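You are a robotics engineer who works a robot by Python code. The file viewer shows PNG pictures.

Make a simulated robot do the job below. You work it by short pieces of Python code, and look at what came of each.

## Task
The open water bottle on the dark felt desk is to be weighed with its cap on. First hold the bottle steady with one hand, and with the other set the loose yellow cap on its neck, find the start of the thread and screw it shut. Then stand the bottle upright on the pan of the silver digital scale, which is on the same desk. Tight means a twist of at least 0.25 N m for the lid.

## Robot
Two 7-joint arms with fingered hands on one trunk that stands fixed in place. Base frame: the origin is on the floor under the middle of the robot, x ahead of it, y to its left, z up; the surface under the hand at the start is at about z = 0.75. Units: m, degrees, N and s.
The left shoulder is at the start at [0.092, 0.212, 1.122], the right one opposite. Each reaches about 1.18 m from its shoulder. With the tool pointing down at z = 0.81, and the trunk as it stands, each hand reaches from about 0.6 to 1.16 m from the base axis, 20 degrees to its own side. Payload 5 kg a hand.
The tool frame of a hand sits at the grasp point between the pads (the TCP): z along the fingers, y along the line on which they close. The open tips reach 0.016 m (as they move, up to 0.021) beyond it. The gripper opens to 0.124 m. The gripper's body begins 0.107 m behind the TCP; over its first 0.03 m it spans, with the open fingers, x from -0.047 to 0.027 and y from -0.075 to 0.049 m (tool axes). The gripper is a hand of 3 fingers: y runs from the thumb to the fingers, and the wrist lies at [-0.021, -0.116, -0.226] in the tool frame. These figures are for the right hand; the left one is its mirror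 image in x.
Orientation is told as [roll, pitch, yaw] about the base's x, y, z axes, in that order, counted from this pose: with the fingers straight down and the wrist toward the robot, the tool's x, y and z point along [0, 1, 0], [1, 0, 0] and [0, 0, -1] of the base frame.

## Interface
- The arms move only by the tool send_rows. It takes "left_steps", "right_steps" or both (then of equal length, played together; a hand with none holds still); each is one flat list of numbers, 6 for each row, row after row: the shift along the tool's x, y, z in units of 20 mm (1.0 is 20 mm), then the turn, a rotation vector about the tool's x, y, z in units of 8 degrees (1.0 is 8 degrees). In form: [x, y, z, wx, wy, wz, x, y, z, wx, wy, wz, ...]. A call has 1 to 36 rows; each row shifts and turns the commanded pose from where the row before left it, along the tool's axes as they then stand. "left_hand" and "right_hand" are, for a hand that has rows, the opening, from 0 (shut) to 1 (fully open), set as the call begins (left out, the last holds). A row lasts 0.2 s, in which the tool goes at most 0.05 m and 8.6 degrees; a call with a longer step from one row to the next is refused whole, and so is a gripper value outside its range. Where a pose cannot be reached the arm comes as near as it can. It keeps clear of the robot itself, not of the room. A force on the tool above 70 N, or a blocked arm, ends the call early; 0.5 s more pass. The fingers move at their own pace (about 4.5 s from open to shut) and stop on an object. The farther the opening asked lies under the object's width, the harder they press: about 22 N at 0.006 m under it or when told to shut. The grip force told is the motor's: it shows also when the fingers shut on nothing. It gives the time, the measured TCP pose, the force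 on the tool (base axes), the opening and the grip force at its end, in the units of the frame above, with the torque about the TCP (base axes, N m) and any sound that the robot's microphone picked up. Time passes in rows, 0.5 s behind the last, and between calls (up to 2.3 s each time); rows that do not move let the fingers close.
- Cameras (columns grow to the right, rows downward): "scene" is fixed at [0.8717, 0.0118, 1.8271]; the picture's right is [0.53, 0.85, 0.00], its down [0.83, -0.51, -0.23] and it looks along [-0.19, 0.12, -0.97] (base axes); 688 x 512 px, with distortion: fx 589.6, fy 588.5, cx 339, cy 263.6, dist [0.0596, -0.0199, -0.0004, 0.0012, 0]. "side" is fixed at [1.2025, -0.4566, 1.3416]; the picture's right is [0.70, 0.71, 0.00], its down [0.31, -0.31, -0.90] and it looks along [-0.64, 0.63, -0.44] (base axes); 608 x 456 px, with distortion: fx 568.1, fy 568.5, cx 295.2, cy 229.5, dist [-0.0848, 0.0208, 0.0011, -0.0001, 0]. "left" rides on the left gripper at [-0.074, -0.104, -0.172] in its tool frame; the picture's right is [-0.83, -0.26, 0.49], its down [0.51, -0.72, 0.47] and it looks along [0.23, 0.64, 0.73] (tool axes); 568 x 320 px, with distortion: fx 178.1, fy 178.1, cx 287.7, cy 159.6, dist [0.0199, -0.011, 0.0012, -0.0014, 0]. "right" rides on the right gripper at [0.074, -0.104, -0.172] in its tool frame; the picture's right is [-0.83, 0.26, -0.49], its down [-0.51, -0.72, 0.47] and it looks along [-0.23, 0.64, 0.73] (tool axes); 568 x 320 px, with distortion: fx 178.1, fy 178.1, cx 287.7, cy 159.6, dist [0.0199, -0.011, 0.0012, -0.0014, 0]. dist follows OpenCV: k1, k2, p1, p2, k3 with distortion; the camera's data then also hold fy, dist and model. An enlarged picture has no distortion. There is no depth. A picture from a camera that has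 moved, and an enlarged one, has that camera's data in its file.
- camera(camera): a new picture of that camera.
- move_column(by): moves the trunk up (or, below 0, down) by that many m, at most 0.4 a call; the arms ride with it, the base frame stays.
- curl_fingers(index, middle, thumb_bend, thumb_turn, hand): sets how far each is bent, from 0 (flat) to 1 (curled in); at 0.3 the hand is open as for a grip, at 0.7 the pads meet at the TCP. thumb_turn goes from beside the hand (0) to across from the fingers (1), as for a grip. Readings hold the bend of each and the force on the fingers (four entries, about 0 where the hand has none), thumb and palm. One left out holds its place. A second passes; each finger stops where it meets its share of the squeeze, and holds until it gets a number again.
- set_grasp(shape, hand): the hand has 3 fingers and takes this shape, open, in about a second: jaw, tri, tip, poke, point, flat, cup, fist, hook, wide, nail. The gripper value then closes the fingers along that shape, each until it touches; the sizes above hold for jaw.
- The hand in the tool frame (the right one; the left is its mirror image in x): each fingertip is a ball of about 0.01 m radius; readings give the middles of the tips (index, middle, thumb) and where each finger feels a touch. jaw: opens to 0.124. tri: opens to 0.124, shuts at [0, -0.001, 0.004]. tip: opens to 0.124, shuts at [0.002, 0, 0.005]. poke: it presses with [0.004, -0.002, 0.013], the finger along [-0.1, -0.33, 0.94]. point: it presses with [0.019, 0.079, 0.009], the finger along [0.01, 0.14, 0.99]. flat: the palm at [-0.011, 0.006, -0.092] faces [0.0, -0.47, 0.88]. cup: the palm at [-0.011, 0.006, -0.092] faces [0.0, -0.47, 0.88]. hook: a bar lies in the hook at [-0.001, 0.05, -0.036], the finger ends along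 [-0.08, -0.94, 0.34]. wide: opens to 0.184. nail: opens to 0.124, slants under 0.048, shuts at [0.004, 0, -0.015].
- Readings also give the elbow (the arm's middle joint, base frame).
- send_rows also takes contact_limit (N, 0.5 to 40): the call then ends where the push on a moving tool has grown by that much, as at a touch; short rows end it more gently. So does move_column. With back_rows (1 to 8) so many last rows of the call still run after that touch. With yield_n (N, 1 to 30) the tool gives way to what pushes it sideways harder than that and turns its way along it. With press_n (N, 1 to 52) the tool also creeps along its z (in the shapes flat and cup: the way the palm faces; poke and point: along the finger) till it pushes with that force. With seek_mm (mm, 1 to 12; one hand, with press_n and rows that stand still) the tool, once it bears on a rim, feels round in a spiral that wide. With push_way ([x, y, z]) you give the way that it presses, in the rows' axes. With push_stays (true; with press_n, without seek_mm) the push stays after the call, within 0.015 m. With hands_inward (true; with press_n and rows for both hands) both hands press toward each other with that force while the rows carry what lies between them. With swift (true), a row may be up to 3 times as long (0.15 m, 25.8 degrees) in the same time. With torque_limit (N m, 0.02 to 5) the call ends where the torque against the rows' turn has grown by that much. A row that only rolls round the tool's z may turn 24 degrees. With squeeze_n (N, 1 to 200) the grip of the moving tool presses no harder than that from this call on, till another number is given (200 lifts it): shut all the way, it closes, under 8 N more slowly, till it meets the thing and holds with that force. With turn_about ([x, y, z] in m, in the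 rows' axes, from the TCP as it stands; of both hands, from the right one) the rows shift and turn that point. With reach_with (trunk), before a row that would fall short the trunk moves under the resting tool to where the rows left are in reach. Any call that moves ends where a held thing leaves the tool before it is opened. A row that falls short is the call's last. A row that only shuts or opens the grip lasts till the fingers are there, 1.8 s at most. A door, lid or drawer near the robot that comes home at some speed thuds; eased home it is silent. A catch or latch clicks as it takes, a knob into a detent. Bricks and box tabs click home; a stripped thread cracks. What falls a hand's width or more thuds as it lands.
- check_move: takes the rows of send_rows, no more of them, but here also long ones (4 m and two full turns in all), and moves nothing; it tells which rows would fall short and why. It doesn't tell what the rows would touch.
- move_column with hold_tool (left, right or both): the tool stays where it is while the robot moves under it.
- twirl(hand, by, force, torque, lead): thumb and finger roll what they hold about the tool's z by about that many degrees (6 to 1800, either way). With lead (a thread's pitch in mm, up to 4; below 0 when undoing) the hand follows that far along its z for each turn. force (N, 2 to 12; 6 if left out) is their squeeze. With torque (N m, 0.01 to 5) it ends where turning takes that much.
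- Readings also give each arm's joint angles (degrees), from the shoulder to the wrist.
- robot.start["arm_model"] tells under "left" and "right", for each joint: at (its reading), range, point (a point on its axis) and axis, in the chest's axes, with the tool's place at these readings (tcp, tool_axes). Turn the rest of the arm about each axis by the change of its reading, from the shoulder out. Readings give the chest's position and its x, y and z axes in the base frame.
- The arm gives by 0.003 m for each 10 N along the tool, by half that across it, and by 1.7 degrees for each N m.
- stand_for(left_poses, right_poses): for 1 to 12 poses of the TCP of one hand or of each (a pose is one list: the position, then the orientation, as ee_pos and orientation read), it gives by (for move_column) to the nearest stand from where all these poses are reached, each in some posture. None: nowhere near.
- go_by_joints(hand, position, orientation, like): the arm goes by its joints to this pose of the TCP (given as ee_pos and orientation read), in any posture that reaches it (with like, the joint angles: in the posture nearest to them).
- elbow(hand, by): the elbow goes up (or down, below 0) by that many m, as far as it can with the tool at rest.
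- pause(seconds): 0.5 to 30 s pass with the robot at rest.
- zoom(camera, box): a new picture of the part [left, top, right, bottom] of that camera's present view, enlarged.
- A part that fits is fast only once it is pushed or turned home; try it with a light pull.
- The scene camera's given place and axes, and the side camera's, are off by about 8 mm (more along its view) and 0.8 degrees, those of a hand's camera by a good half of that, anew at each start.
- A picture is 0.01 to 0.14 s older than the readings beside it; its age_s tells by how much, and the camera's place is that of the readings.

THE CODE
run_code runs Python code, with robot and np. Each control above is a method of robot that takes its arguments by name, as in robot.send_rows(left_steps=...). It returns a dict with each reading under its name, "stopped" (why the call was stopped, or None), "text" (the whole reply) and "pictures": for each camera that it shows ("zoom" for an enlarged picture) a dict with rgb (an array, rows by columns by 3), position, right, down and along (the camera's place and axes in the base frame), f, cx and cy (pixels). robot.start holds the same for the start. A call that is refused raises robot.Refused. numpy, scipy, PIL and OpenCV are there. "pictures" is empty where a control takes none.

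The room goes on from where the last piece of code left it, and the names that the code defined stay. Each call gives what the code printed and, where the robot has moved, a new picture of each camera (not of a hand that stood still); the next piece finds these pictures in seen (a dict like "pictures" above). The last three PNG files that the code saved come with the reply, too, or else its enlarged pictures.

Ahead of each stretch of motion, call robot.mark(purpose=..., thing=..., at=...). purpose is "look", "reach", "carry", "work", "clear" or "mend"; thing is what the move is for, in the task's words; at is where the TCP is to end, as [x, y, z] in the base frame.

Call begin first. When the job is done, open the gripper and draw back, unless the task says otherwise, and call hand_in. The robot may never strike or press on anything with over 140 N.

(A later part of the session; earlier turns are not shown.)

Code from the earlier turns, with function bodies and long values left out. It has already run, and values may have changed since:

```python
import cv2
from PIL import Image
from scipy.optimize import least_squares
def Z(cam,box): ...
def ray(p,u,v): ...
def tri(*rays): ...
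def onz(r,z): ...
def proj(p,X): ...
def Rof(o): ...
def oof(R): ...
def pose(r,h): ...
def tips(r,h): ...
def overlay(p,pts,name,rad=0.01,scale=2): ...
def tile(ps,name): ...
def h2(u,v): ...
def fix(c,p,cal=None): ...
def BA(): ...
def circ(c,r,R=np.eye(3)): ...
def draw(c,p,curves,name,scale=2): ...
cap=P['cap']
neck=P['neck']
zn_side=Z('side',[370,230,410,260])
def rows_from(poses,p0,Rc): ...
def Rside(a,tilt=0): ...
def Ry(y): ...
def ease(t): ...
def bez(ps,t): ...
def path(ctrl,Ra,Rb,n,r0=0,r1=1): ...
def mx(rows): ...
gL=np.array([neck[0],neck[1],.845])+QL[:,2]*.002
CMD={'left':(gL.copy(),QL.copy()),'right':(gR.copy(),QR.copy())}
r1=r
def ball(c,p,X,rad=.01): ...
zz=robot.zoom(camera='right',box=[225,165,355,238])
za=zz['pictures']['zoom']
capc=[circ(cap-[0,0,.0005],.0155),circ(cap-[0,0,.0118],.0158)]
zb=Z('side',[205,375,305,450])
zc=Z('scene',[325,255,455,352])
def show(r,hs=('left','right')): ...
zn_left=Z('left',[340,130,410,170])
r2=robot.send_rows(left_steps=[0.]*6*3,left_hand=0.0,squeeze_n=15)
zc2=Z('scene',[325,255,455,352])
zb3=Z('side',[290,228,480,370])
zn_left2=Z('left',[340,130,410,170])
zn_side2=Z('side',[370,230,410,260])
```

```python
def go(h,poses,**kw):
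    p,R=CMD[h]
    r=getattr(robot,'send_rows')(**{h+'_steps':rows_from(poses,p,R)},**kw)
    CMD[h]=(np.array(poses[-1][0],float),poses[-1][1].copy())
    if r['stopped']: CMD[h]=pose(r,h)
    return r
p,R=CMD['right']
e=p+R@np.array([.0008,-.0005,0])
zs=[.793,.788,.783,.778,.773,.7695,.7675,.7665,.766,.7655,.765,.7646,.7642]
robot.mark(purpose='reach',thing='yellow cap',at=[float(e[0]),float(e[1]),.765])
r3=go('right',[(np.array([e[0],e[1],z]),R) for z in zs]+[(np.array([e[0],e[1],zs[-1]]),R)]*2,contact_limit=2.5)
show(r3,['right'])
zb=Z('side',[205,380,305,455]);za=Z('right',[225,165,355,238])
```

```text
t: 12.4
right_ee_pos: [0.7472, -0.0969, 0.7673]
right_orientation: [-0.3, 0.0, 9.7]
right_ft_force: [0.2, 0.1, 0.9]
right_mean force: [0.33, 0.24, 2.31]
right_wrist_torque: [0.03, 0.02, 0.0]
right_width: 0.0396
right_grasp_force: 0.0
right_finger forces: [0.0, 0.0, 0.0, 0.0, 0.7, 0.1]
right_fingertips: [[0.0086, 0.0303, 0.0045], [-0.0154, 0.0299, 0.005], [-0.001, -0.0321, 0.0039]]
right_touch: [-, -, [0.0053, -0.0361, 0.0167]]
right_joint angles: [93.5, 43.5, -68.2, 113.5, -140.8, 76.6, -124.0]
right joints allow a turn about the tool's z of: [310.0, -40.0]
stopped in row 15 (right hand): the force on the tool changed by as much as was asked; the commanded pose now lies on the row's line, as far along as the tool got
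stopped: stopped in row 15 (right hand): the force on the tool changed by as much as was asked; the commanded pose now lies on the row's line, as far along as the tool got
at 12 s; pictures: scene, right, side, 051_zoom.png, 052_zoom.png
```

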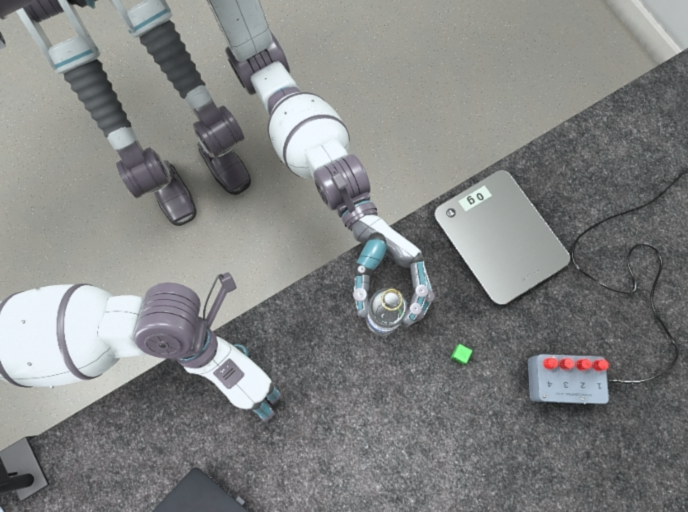

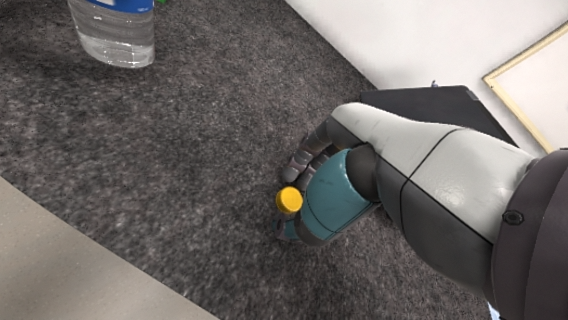

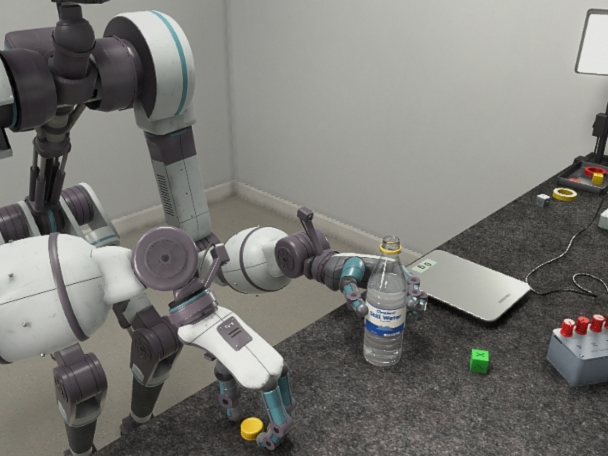

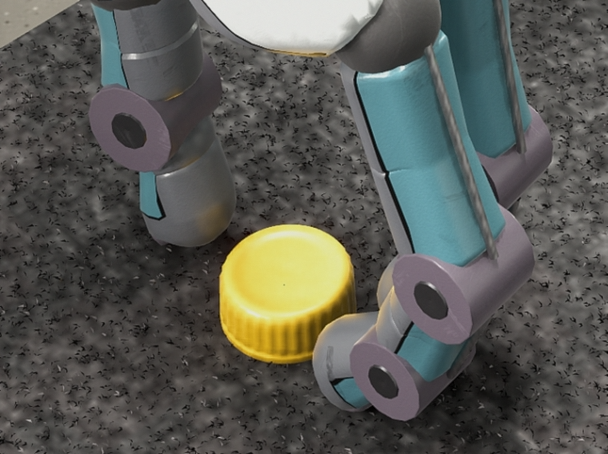

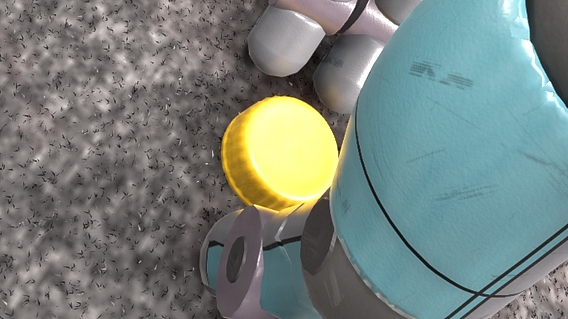

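```python
r4=robot.send_rows(right_steps=[0.]*6*3,right_hand=0.0,squeeze_n=8)
show(r4,['right'])
zb=Z('side',[212,395,292,455]);za=Z('right',[240,170,340,226])
```

```text
t: 13.9
right_ee_pos: [0.7471, -0.0969, 0.7672]
right_orientation: [-0.3, -0.1, 9.7]
right_ft_force: [0.1, -0.6, -0.2]
right_mean force: [-0.27, 0.11, 0.78]
right_wrist_torque: [0.0, 0.01, 0.01]
right_width: 0.0238
right_grasp_force: 6.2
right_finger forces: [3.1, 2.5, 0.1, 0.0, 5.8, 0.0]
right_fingertips: [[0.0098, 0.0198, 0.005], [-0.0156, 0.0227, 0.0052], [-0.0002, -0.0231, 0.0043]]
right_touch: [[0.0039, 0.0137, 0.0049], [-0.0119, 0.0154, 0.0055], [-0.0019, -0.0152, 0.004]]
right_joint angles: [93.5, 43.5, -68.2, 113.5, -140.9, 76.5, -124.0]
right joints allow a turn about the tool's z of: [310.0, -40.0]
stopped: None
at 14 s; pictures: scene, right, side, 055_zoom.png, 056_zoom.png
```

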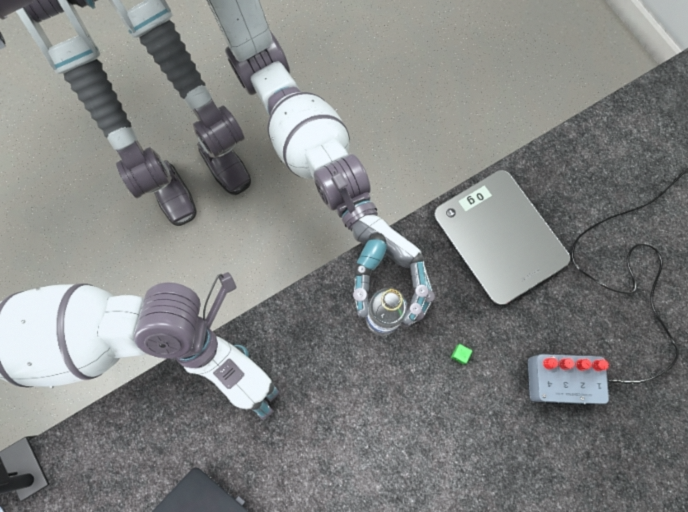

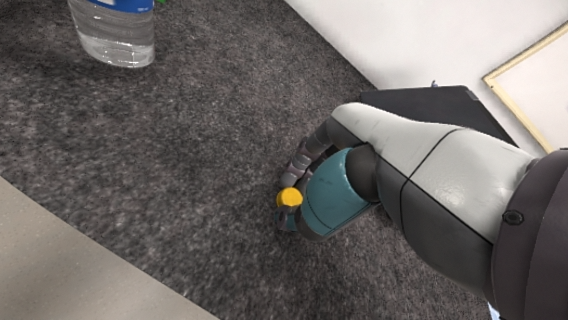

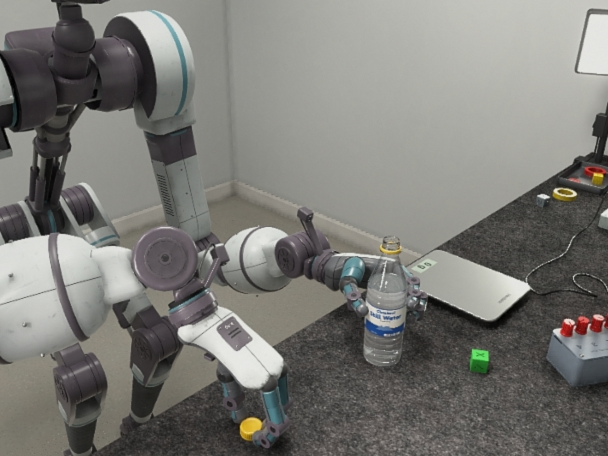

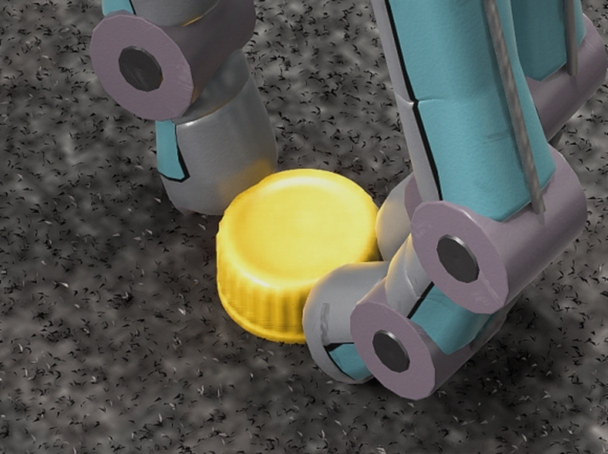

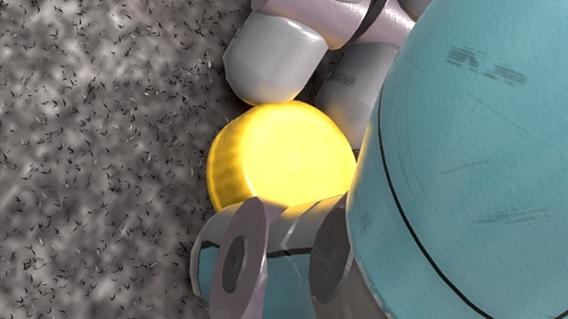

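```python
za0=za
CMD['right']=pose(r4,'right')
p,R=CMD['right']
robot.mark(purpose='carry',thing='yellow cap',at=[float(neck[0]),float(neck[1]),.985])
r5=go('right',[(p+[0,0,z],R) for z in (.002,.006,.012,.02,.03,.04)])
show(r5,['right'])
zb=Z('side',[210,375,290,435]);za=Z('right',[240,170,340,226])
```

```text
t: 15.5
right_ee_pos: [0.7494, -0.0963, 0.8075]
right_orientation: [-0.3, -0.1, 9.7]
right_ft_force: [0.2, -0.4, -0.4]
right_wrist_torque: [-0.03, -0.02, -0.03]
right_width: 0.0239
right_grasp_force: 5.8
right_finger forces: [3.1, 2.4, 0.0, 0.1, 5.4, 0.0]
right_fingertips: [[0.0098, 0.0198, 0.005], [-0.0156, 0.0227, 0.0052], [-0.0002, -0.0231, 0.0043]]
right_touch: [[0.0041, 0.0135, 0.0052], [-0.0123, 0.0153, 0.005], [-0.002, -0.0132, 0.0039]]
right_joint angles: [96.3, 43.5, -66.8, 114.6, -137.7, 79.4, -124.6]
right joints allow a turn about the tool's z of: [310.0, -40.0]
stopped: None
at 15 s; pictures: scene, right, side, 059_zoom.png, 060_zoom.png
```

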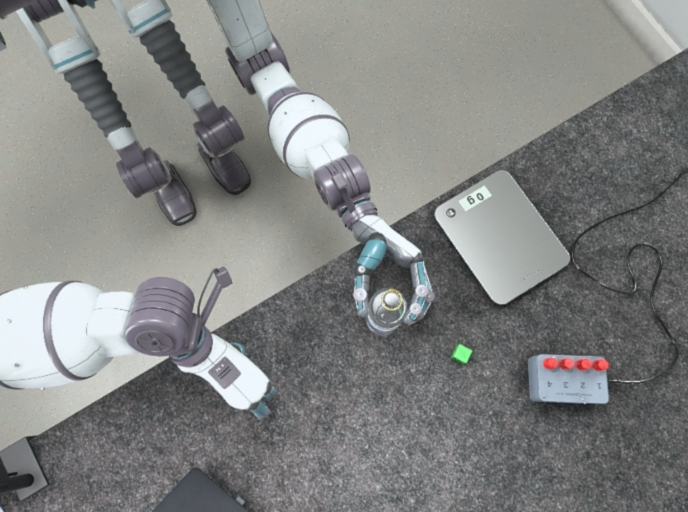

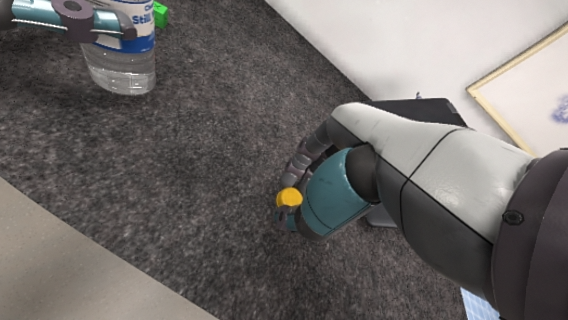

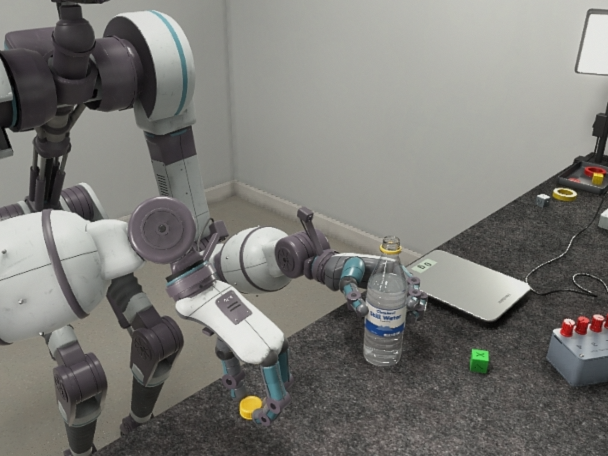

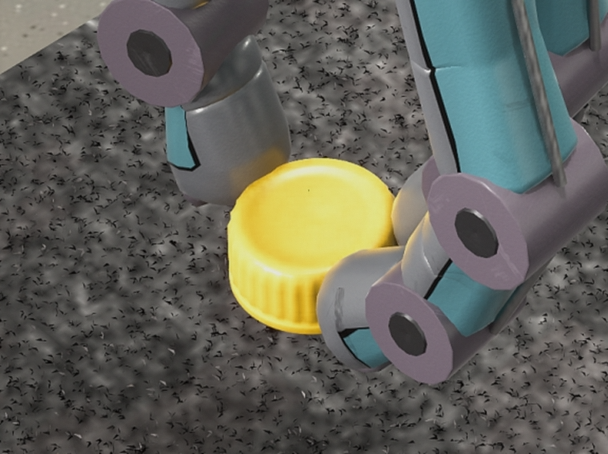

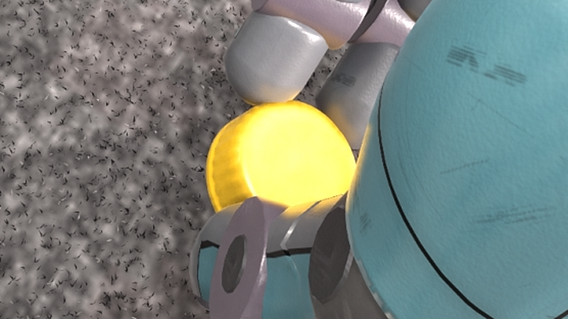

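```python
CMD['right']=(np.array([.7483,-.0965,.8075]),Ry(10))
capT=np.array([-.0053,.0006,0])
Q=Ry(-60)
tgt=np.array([neck[0],neck[1],.986])-Q@capT
p,R=CMD['right']
pp=path([p,p+[0,0,.22],tgt+[0,-.07,.075],tgt+[0,0,.045],tgt],R,Q,20,0,.9)
for q,_ in pp: print(q,np.linalg.norm(q[:2]-neck[:2]).round(3))
rows=rows_from(pp,p,R);print(mx(rows))
c=robot.check_move(right_steps=rows);print(c['text'])
if c.get('every row is in reach') is not None and 'fall short' not in c['text']:
    robot.mark(purpose='carry',thing='yellow cap',at=[float(x) for x in tgt])
    r6=go('right',pp)
    show(r6)
    zL=Z('left',[335,115,435,171]);zS=Z('side',[360,215,420,260]);zR=Z('right',[240,172,340,228])
```

```text
[ 0.7483 -0.0964  0.8138] 0.257
[ 0.7484 -0.0956  0.8313] 0.256
[ 0.7489 -0.0926  0.8569] 0.253
[ 0.75   -0.0856  0.8875] 0.246
[ 0.7519 -0.0733  0.9195] 0.234
[ 0.7546 -0.0552  0.9502] 0.215
[ 0.758  -0.0318  0.9771] 0.192
[ 0.7618 -0.0043  0.9989] 0.164
[0.7657 0.0255 1.0148] 0.134
[0.7693 0.0553 1.0246] 0.104
[0.7725 0.0831 1.0289] 0.076
[0.7749 0.1074 1.0286] 0.052
[0.7767 0.127  1.0248] 0.032
[0.7778 0.1417 1.0186] 0.018
[0.7785 0.1517 1.0111] 0.009
[0.7787 0.1578 1.0035] 0.004
[0.7788 0.1609 0.9966] 0.005
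[0.7789 0.1621 0.991 ] 0.005
[0.7789 0.1625 0.9873] 0.005
[0.7789 0.1625 0.986 ] 0.005
(np.float64(35.899279930713334), np.float64(5.8093278463648845))
every row is in reach
right fingertips at the last pose, as now bent (base frame): [[0.798, 0.151, 0.98], [0.777, 0.136, 0.98], [0.768, 0.183, 0.98]]
t: 19.7
left_ee_pos: [0.7773, 0.1563, 0.8454]
left_orientation: [-90.1, 0.1, 48.0]
left_ft_force: [-0.6, 0.0, 0.5]
left_wrist_torque: [0.02, 0.01, 0.0]
left_width: 0.055
left_grasp_force: 14.5
left_finger forces: [9.6, 5.0, 0.0, 0.0, 14.5, 0.0]
left_fingertips: [[-0.0088, 0.0375, 0.0054], [0.0156, 0.0379, 0.005], [-0.0016, -0.0378, 0.0023]]
left_touch: [[-0.0092, 0.0303, 0.0041], [0.0162, 0.03, 0.0041], [-0.0013, -0.0303, 0.0026]]
left_joint angles: [34.5, 4.7, -2.1, 118.9, 6.0, -28.6, 89.7]
right_ee_pos: [0.7798, 0.1631, 0.9843]
right_orientation: [-0.2, -0.2, -60.2]
right_ft_force: [0.1, 0.1, -0.1]
right_wrist_torque: [-0.01, -0.02, -0.02]
right_width: 0.0227
right_grasp_force: 8.0
right_finger forces: [4.3, 3.8, 0.1, 0.0, 7.1, 0.0]
right_fingertips: [[0.0085, 0.0193, 0.0046], [-0.0145, 0.0219, 0.0033], [-0.0002, -0.0231, 0.0043]]
right_touch: [[0.003, 0.0137, 0.0046], [-0.0117, 0.0155, 0.0048], [-0.0033, -0.0149, 0.0039]]
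right_joint angles: [141.3, -2.1, -101.8, 74.9, -97.4, 108.7, -48.9]
right joints allow a turn about the tool's z of: [80.0, -120.0]
stopped: None
at 20 s; pictures: scene, right, side, 064_zoom.png, 065_zoom.png, 066_zoom.png
```

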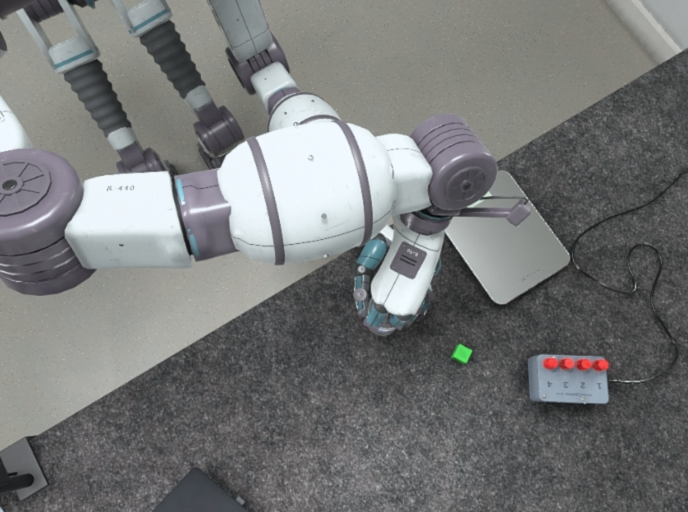

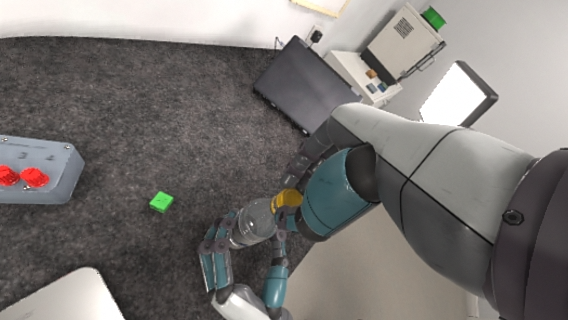

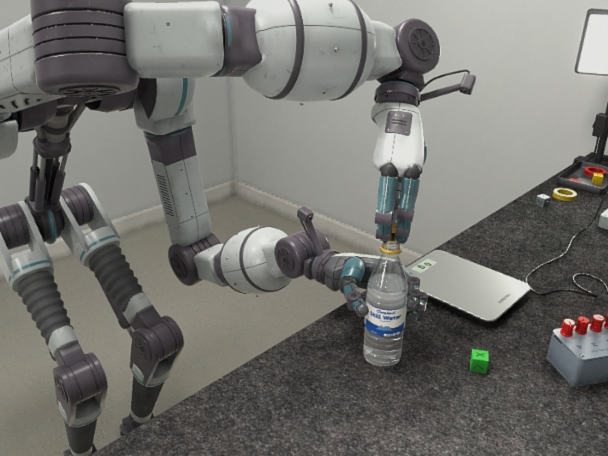

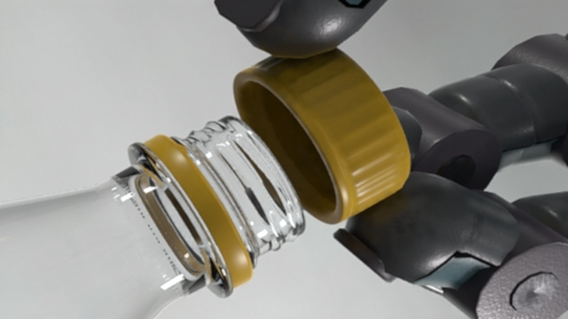

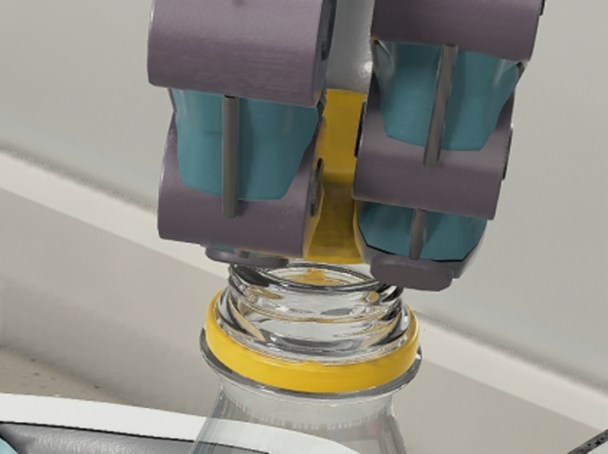

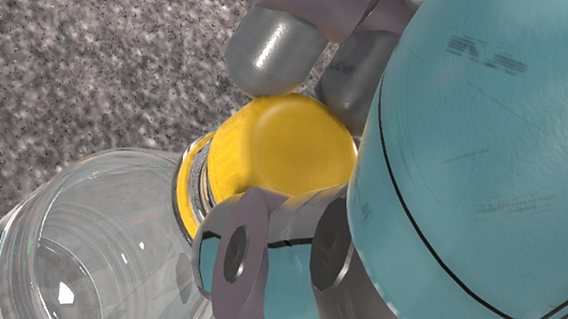

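```python
def rect(c,p,X,half=.03,n=900,up=np.array([0,0,1.]),q=None):
    q=q or fix(c,p);o=q['position'];a=X-o;D=np.linalg.norm(a);a=a/D
    rt=np.cross(a,up);rt/=np.linalg.norm(rt);dn=np.cross(a,rt);f=n/2*D/half
    u,v=np.meshgrid(np.arange(n),np.arange(n))
    d=a+((u-n/2)/f)[...,None]*rt+((v-n/2)/f)[...,None]*dn
    uv=proj(q,o+d.reshape(-1,3)).reshape(n,n,2).astype(np.float32)
    im=cv2.remap(p['rgb'],uv[...,0],uv[...,1],cv2.INTER_CUBIC)
    return dict(rgb=im,position=o,right=rt,down=dn,along=a,f=f,cx=n/2,cy=n/2)
def sv(v,name,curves=(),gamma=1):
    im=(255*(v['rgb']/255.)**gamma).astype(np.uint8).copy()
    for C in curves: cv2.polylines(im,[np.round(proj(v,C)*16).astype(np.int32)],False,(255,0,0),1,cv2.LINE_AA,4)
    Image.fromarray(im).save(name)
C0=neck+[0,0,.004]
vL=rect('left',zL,C0);vR=rect('right',zR,C0);vS=rect('side',zS,C0)
sv(vL,'a.png',gamma=.7);sv(vR,'b.png');
p5,R5=pose(r5,'right');p6,R6=pose(r6,'right')
q=fix('right',zR)
zaq=dict(za);[zaq.__setitem__(k,q[k]) for k in('position','right','down','along')]
vR5=rect('right',za,C0,q=zaq);sv(vR5,'c.png')
```

```text
at 20 s; pictures: a.png, b.png, c.png
```

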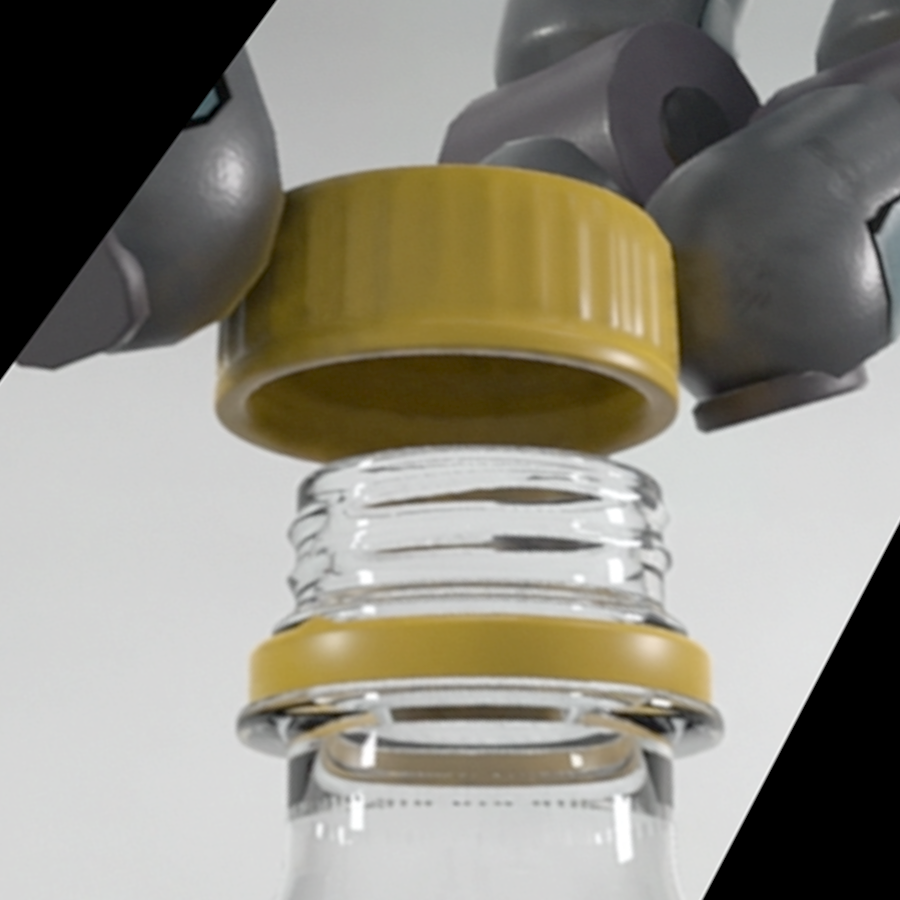

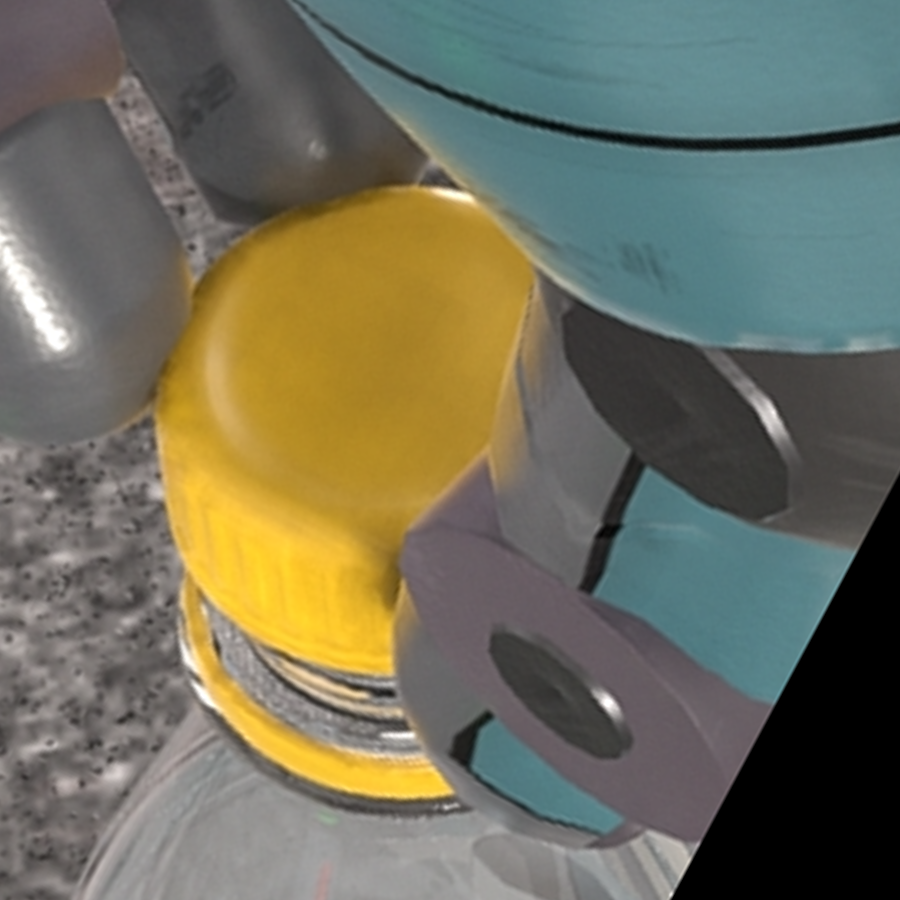

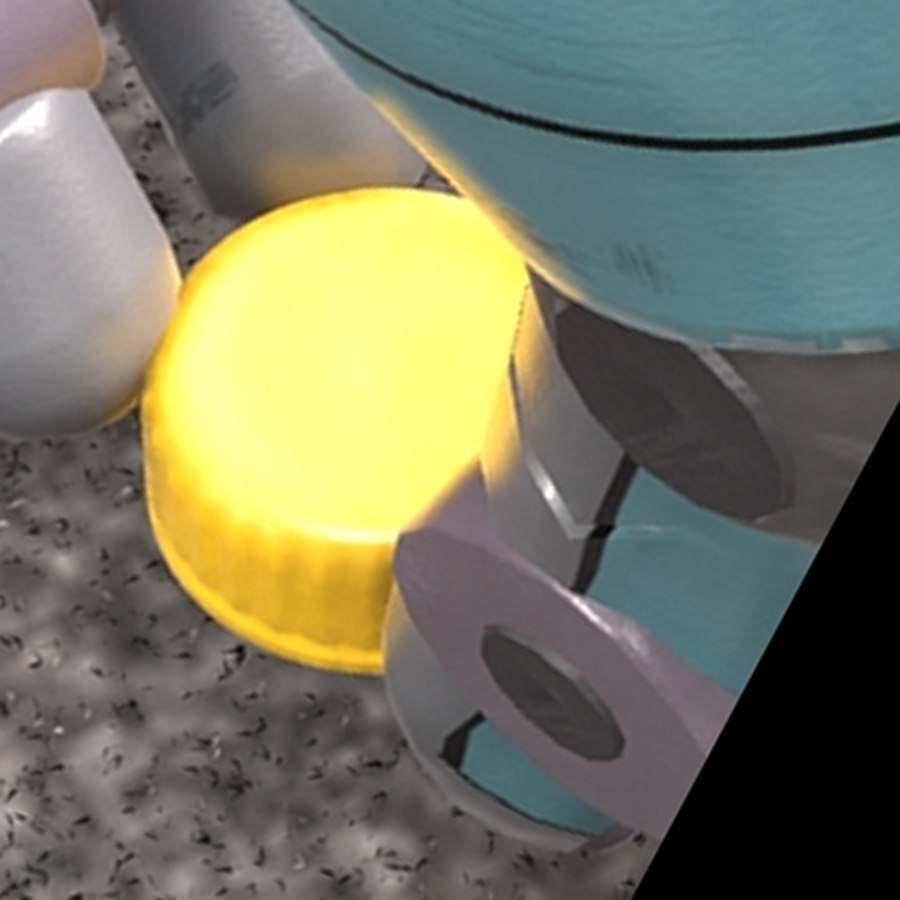

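```python
def yel(im):
    im=im.astype(float);return (np.minimum(im[...,0],im[...,1]*1.15)-im[...,2])/(im[...,0]+20)
def edge_down(v,u,v0,v1,th=.4):
    y=cv2.GaussianBlur(yel(v['rgb']),(0,0),1.5)[v0:v1,u]
    i=np.where((y[:-1]>th)&(y[1:]<=th))[0]
    return (u,v0+i[0]) if len(i) else None
def fitc(v,pts,z,r):
    X=np.array([onz(ray(v,*p),z)[:2] for p in pts])
    s=least_squares(lambda c:np.linalg.norm(X-c,axis=1)-r,neck[:2]);return s.x,np.abs(s.fun).max()
cp=[edge_down(vR,u,v-25,v+25) for u,v in[(215,612),(235,630),(260,646),(285,657),(310,665),(350,673),(385,676)]]+[(170,530),(163,490)]
rp=[edge_down(vR,u,v-14,v+25) for u,v in[(215,700),(235,730),(260,752),(290,772),(320,785),(350,794),(400,800),(440,797)]]+[(186,625),(185,600)]
cp=[x for x in cp if x];rp=[x for x in rp if x];print(cp,rp)
zcb=.962+.0058+.0005;zrb=.962-.0156
cc=fitc(vR,cp,zcb,.0156);rc=fitc(vR,rp,zrb,.0156);print(cc,rc,'cap-neck',cc[0]-rc[0])
sv(vR,'a.png',[circ([*cc[0],zcb],.0156),circ([*cc[0],zcb+.0105],.0153),circ([*rc[0],zrb],.0156),circ([*rc[0],zrb+.004],.0156)])
print('right cam lateral',vR['right'],(cc[0]-rc[0])@vR['right'][:2],'left',vL['right'])
A=np.array([vR['right'][:2],vL['right'][:2]]);off=np.linalg.solve(A,[(cc[0]-rc[0])@vR['right'][:2],-.0022]);print('off',off)
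print('by readings',(p6+R6@np.array([-.0056,-.0001,0]))[:2]-neck[:2])
capT=np.array([-.0056,-.0001,0])
p,R=CMD['right'];ax=p+R@capT;ax[2]=.975
seq=[-60]+list(range(-45,61,15))+list(range(45,-271,-15))
c=robot.check_move(right_steps=rows_from([(ax-Ry(y)@capT,Ry(y)) for y in seq],p,R));print(c['text'],list(enumerate(seq,1)))
```

```text
[(215, np.int64(603)), (235, np.int64(622)), (260, np.int64(641)), (285, np.int64(657)), (310, np.int64(661)), (350, np.int64(672)), (385, np.int64(673)), (170, 530), (163, 490)] [(215, np.int64(697)), (235, np.int64(729)), (260, np.int64(751)), (290, np.int64(771)), (320, np.int64(784)), (350, np.int64(793)), (400, np.int64(800)), (440, np.int64(797)), (186, 625), (185, 600)]
(array([0.7784, 0.1625]), np.float64(0.00030305608757329877)) (array([0.7777, 0.1589]), np.float64(0.00030033855974432623)) cap-neck [0.0007 0.0036]
right cam lateral [-0.9869  0.1613  0.    ] -0.00010790439053659674 left [-0.1804 -0.9836  0.    ]
off [0.0005 0.0022]
by readings [0.0003 0.0011]
every row is in reach
right fingertips at the last pose, as now bent (base frame): [[0.761, 0.18, 0.968], [0.784, 0.183, 0.969], [0.769, 0.138, 0.97]] [(1, -60), (2, -45), (3, -30), (4, -15), (5, 0), (6, 15), (7, 30), (8, 45), (9, 60), (10, 45), (11, 30), (12, 15), (13, 0), (14, -15), (15, -30), (16, -45), (17, -60), (18, -75), (19, -90), (20, -105), (21, -120), (22, -135), (23, -150), (24, -165), (25, -180), (26, -195), (27, -210), (28, -225), (29, -240), (30, -255), (31, -270)]
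at 20 s; pictures: scene, side, a.png
```

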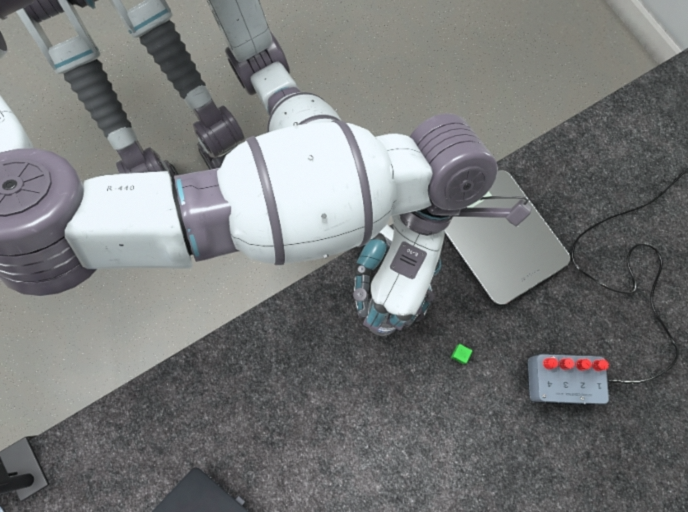

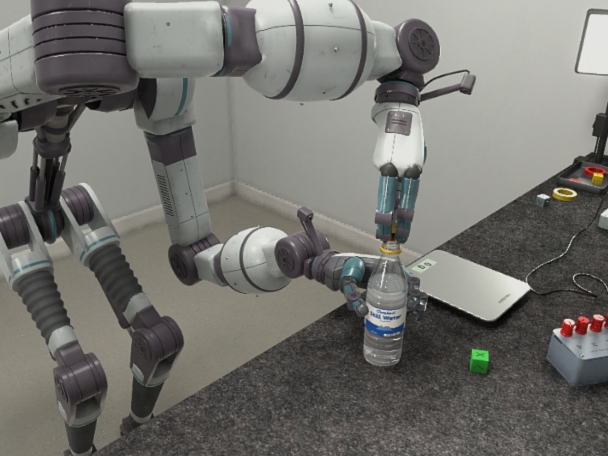

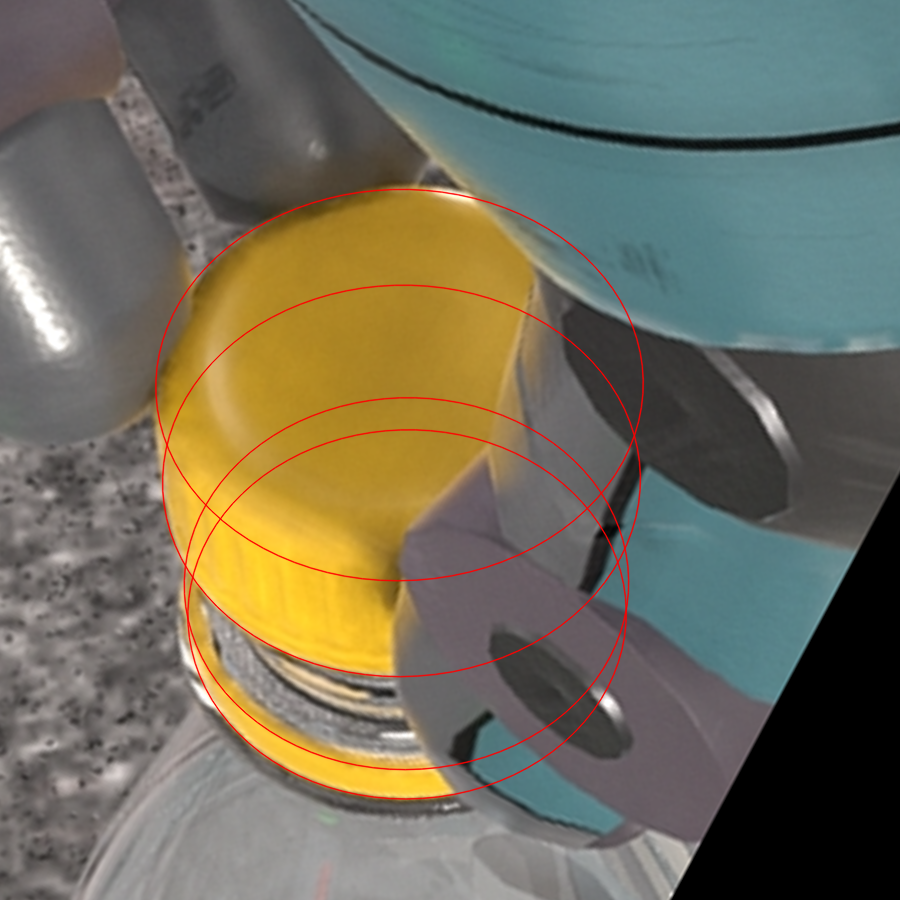

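```python
p,R=CMD['right']
d=np.array([-.0005,-.0026,-.0046])
robot.mark(purpose='carry',thing='yellow cap',at=[float(x) for x in p+d-[0,0,.005]])
r7=go('right',[(p+d*t,R) for t in(.35,.75,1)])
show(r7,['right'])
def views(g=.7):
    global zL,zR,zS,vL,vR,vS
    zL=Z('left',[322,113,442,181]);zS=Z('side',[357,218,425,269]);zR=Z('right',[240,172,340,228])
    vL=rect('left',zL,C0);vR=rect('right',zR,C0);vS=rect('side',zS,C0)
    sv(vL,'a.png',gamma=g);sv(vR,'b.png');sv(vS,'c.png',gamma=.85)
views()
```

```text
t: 20.5
right_ee_pos: [0.7798, 0.1606, 0.979]
right_orientation: [-0.2, -0.1, -60.2]
right_ft_force: [-0.6, 0.3, -0.8]
right_wrist_torque: [0.02, 0.05, -0.01]
right_width: 0.0227
right_grasp_force: 7.9
right_finger forces: [4.3, 3.8, 0.0, 0.1, 7.2, 0.1]
right_fingertips: [[0.0085, 0.0193, 0.0046], [-0.0145, 0.0219, 0.0033], [-0.0002, -0.0231, 0.0043]]
right_touch: [[0.0034, 0.0129, 0.0051], [-0.0124, 0.0147, 0.0049], [-0.0029, -0.0145, 0.0039]]
right_joint angles: [141.1, -1.7, -102.0, 75.5, -97.6, 108.5, -48.5]
right joints allow a turn about the tool's z of: [240.0, -120.0]
stopped: None
at 21 s; pictures: scene, right, side, a.png, b.png, c.png
```

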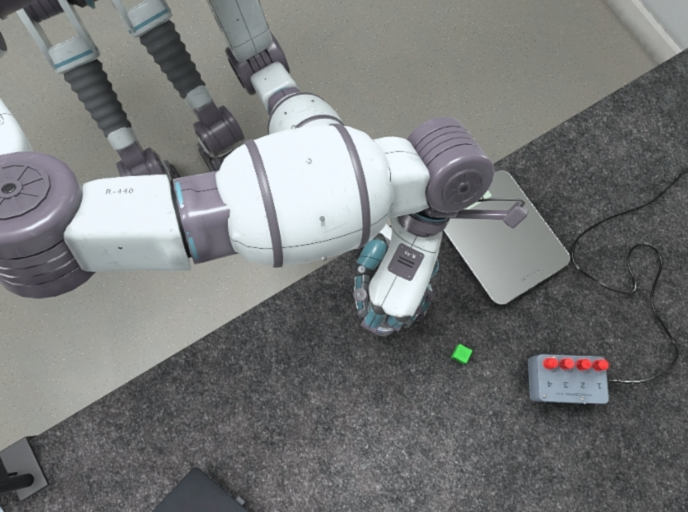

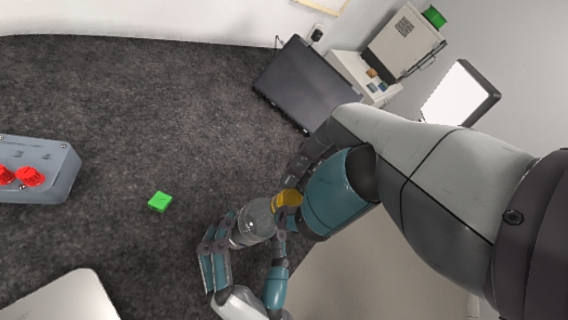

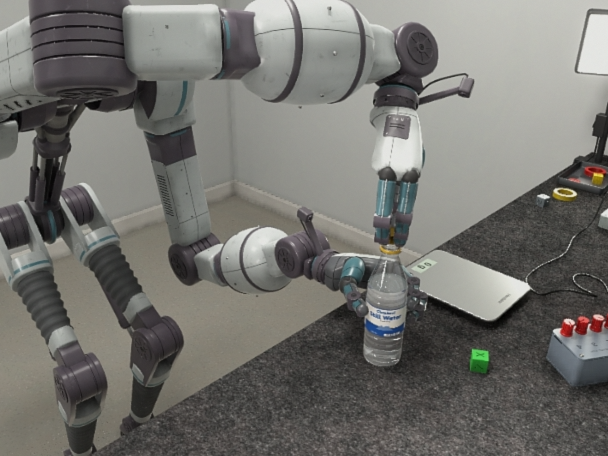

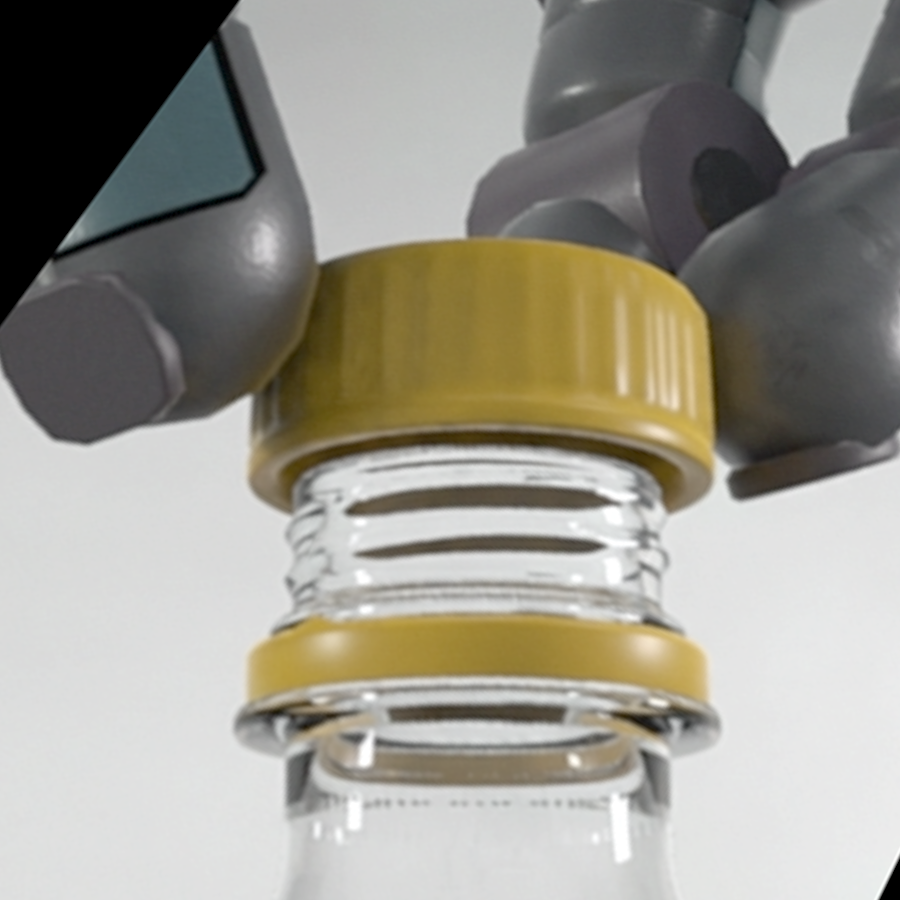

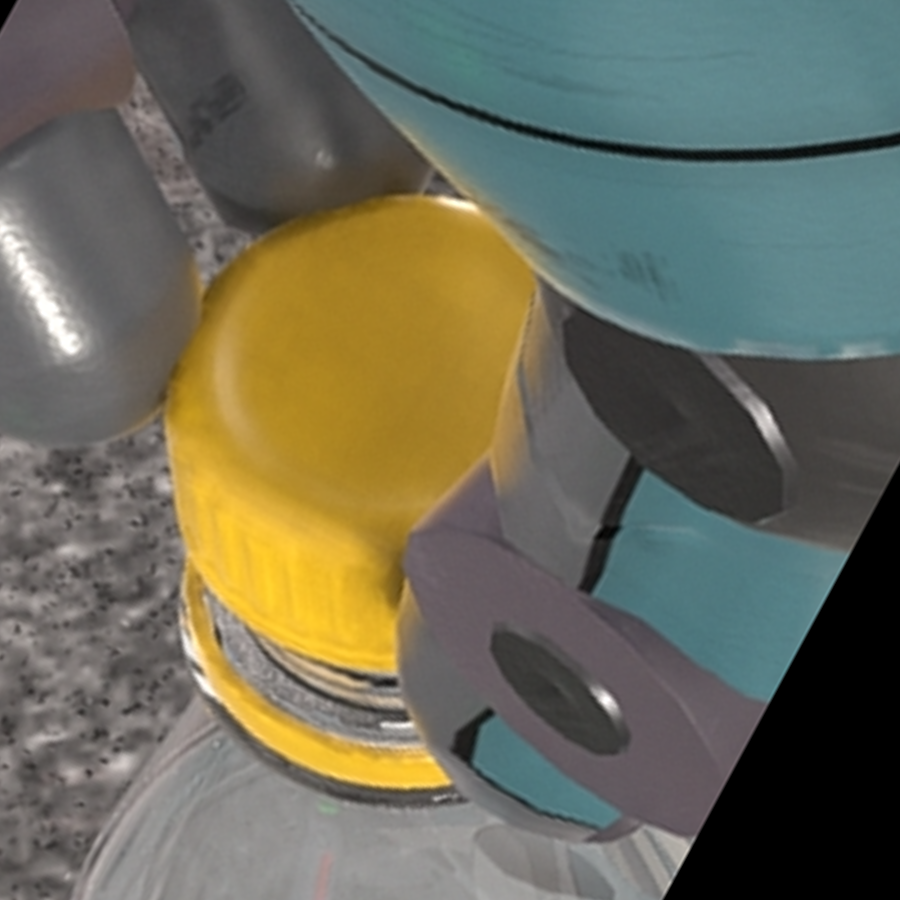

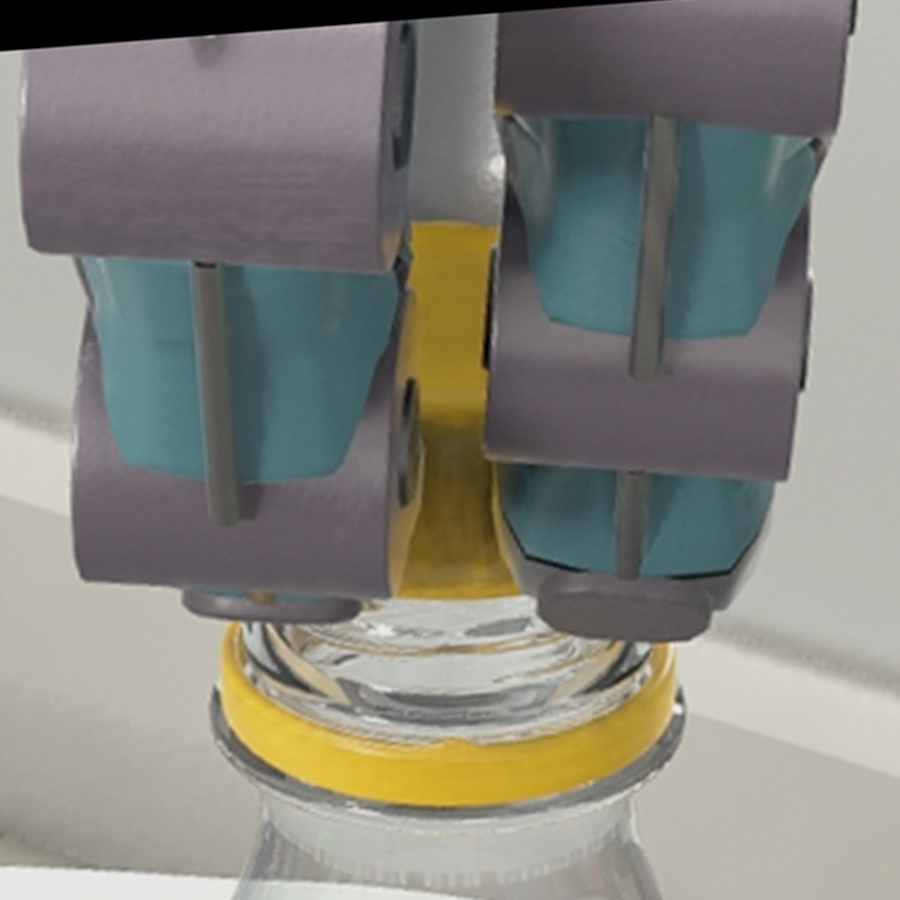

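```python
p,R=CMD['right'];p_before=p.copy()
r8=go('right',[(p+[0,0,-.0006*i],R) for i in range(1,14)],contact_limit=2.5)
show(r8)
views()
```

```text
t: 23.4
left_ee_pos: [0.7772, 0.1565, 0.8454]
left_orientation: [-90.2, 0.1, 48.1]
left_ft_force: [-0.4, -0.9, -0.5]
left_wrist_torque: [0.01, 0.01, -0.01]
left_width: 0.055
left_grasp_force: 15.0
left_finger forces: [9.2, 4.6, 0.1, 0.0, 14.7, 0.0]
left_fingertips: [[-0.0088, 0.0375, 0.0054], [0.0156, 0.0379, 0.005], [-0.0016, -0.0378, 0.0023]]
left_touch: [[-0.009, 0.0297, 0.0035], [0.0159, 0.03, 0.0042], [-0.0008, -0.0297, 0.0025]]
left_joint angles: [34.5, 4.7, -2.0, 118.9, 6.0, -28.6, 89.6]
right_ee_pos: [0.7782, 0.1609, 0.9721]
right_orientation: [-0.2, -0.2, -60.2]
right_ft_force: [-0.2, 0.3, 1.0]
right_wrist_torque: [-0.04, 0.01, 0.0]
right_width: 0.0237
right_grasp_force: 6.4
right_finger forces: [4.0, 2.1, 0.1, 0.0, 5.4, 0.0]
right_fingertips: [[0.0085, 0.0193, 0.0046], [-0.0164, 0.0219, 0.004], [0.0007, -0.0232, 0.0029]]
right_touch: [[0.0039, 0.0133, 0.0051], [-0.0114, 0.0148, 0.0053], [-0.0024, -0.0149, 0.0029]]
right_joint angles: [140.7, -1.7, -102.2, 75.8, -97.9, 108.2, -48.1]
right joints allow a turn about the tool's z of: [240.0, -120.0]
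stopped: None
at 23 s; pictures: scene, right, side, a.png, b.png, c.png
```

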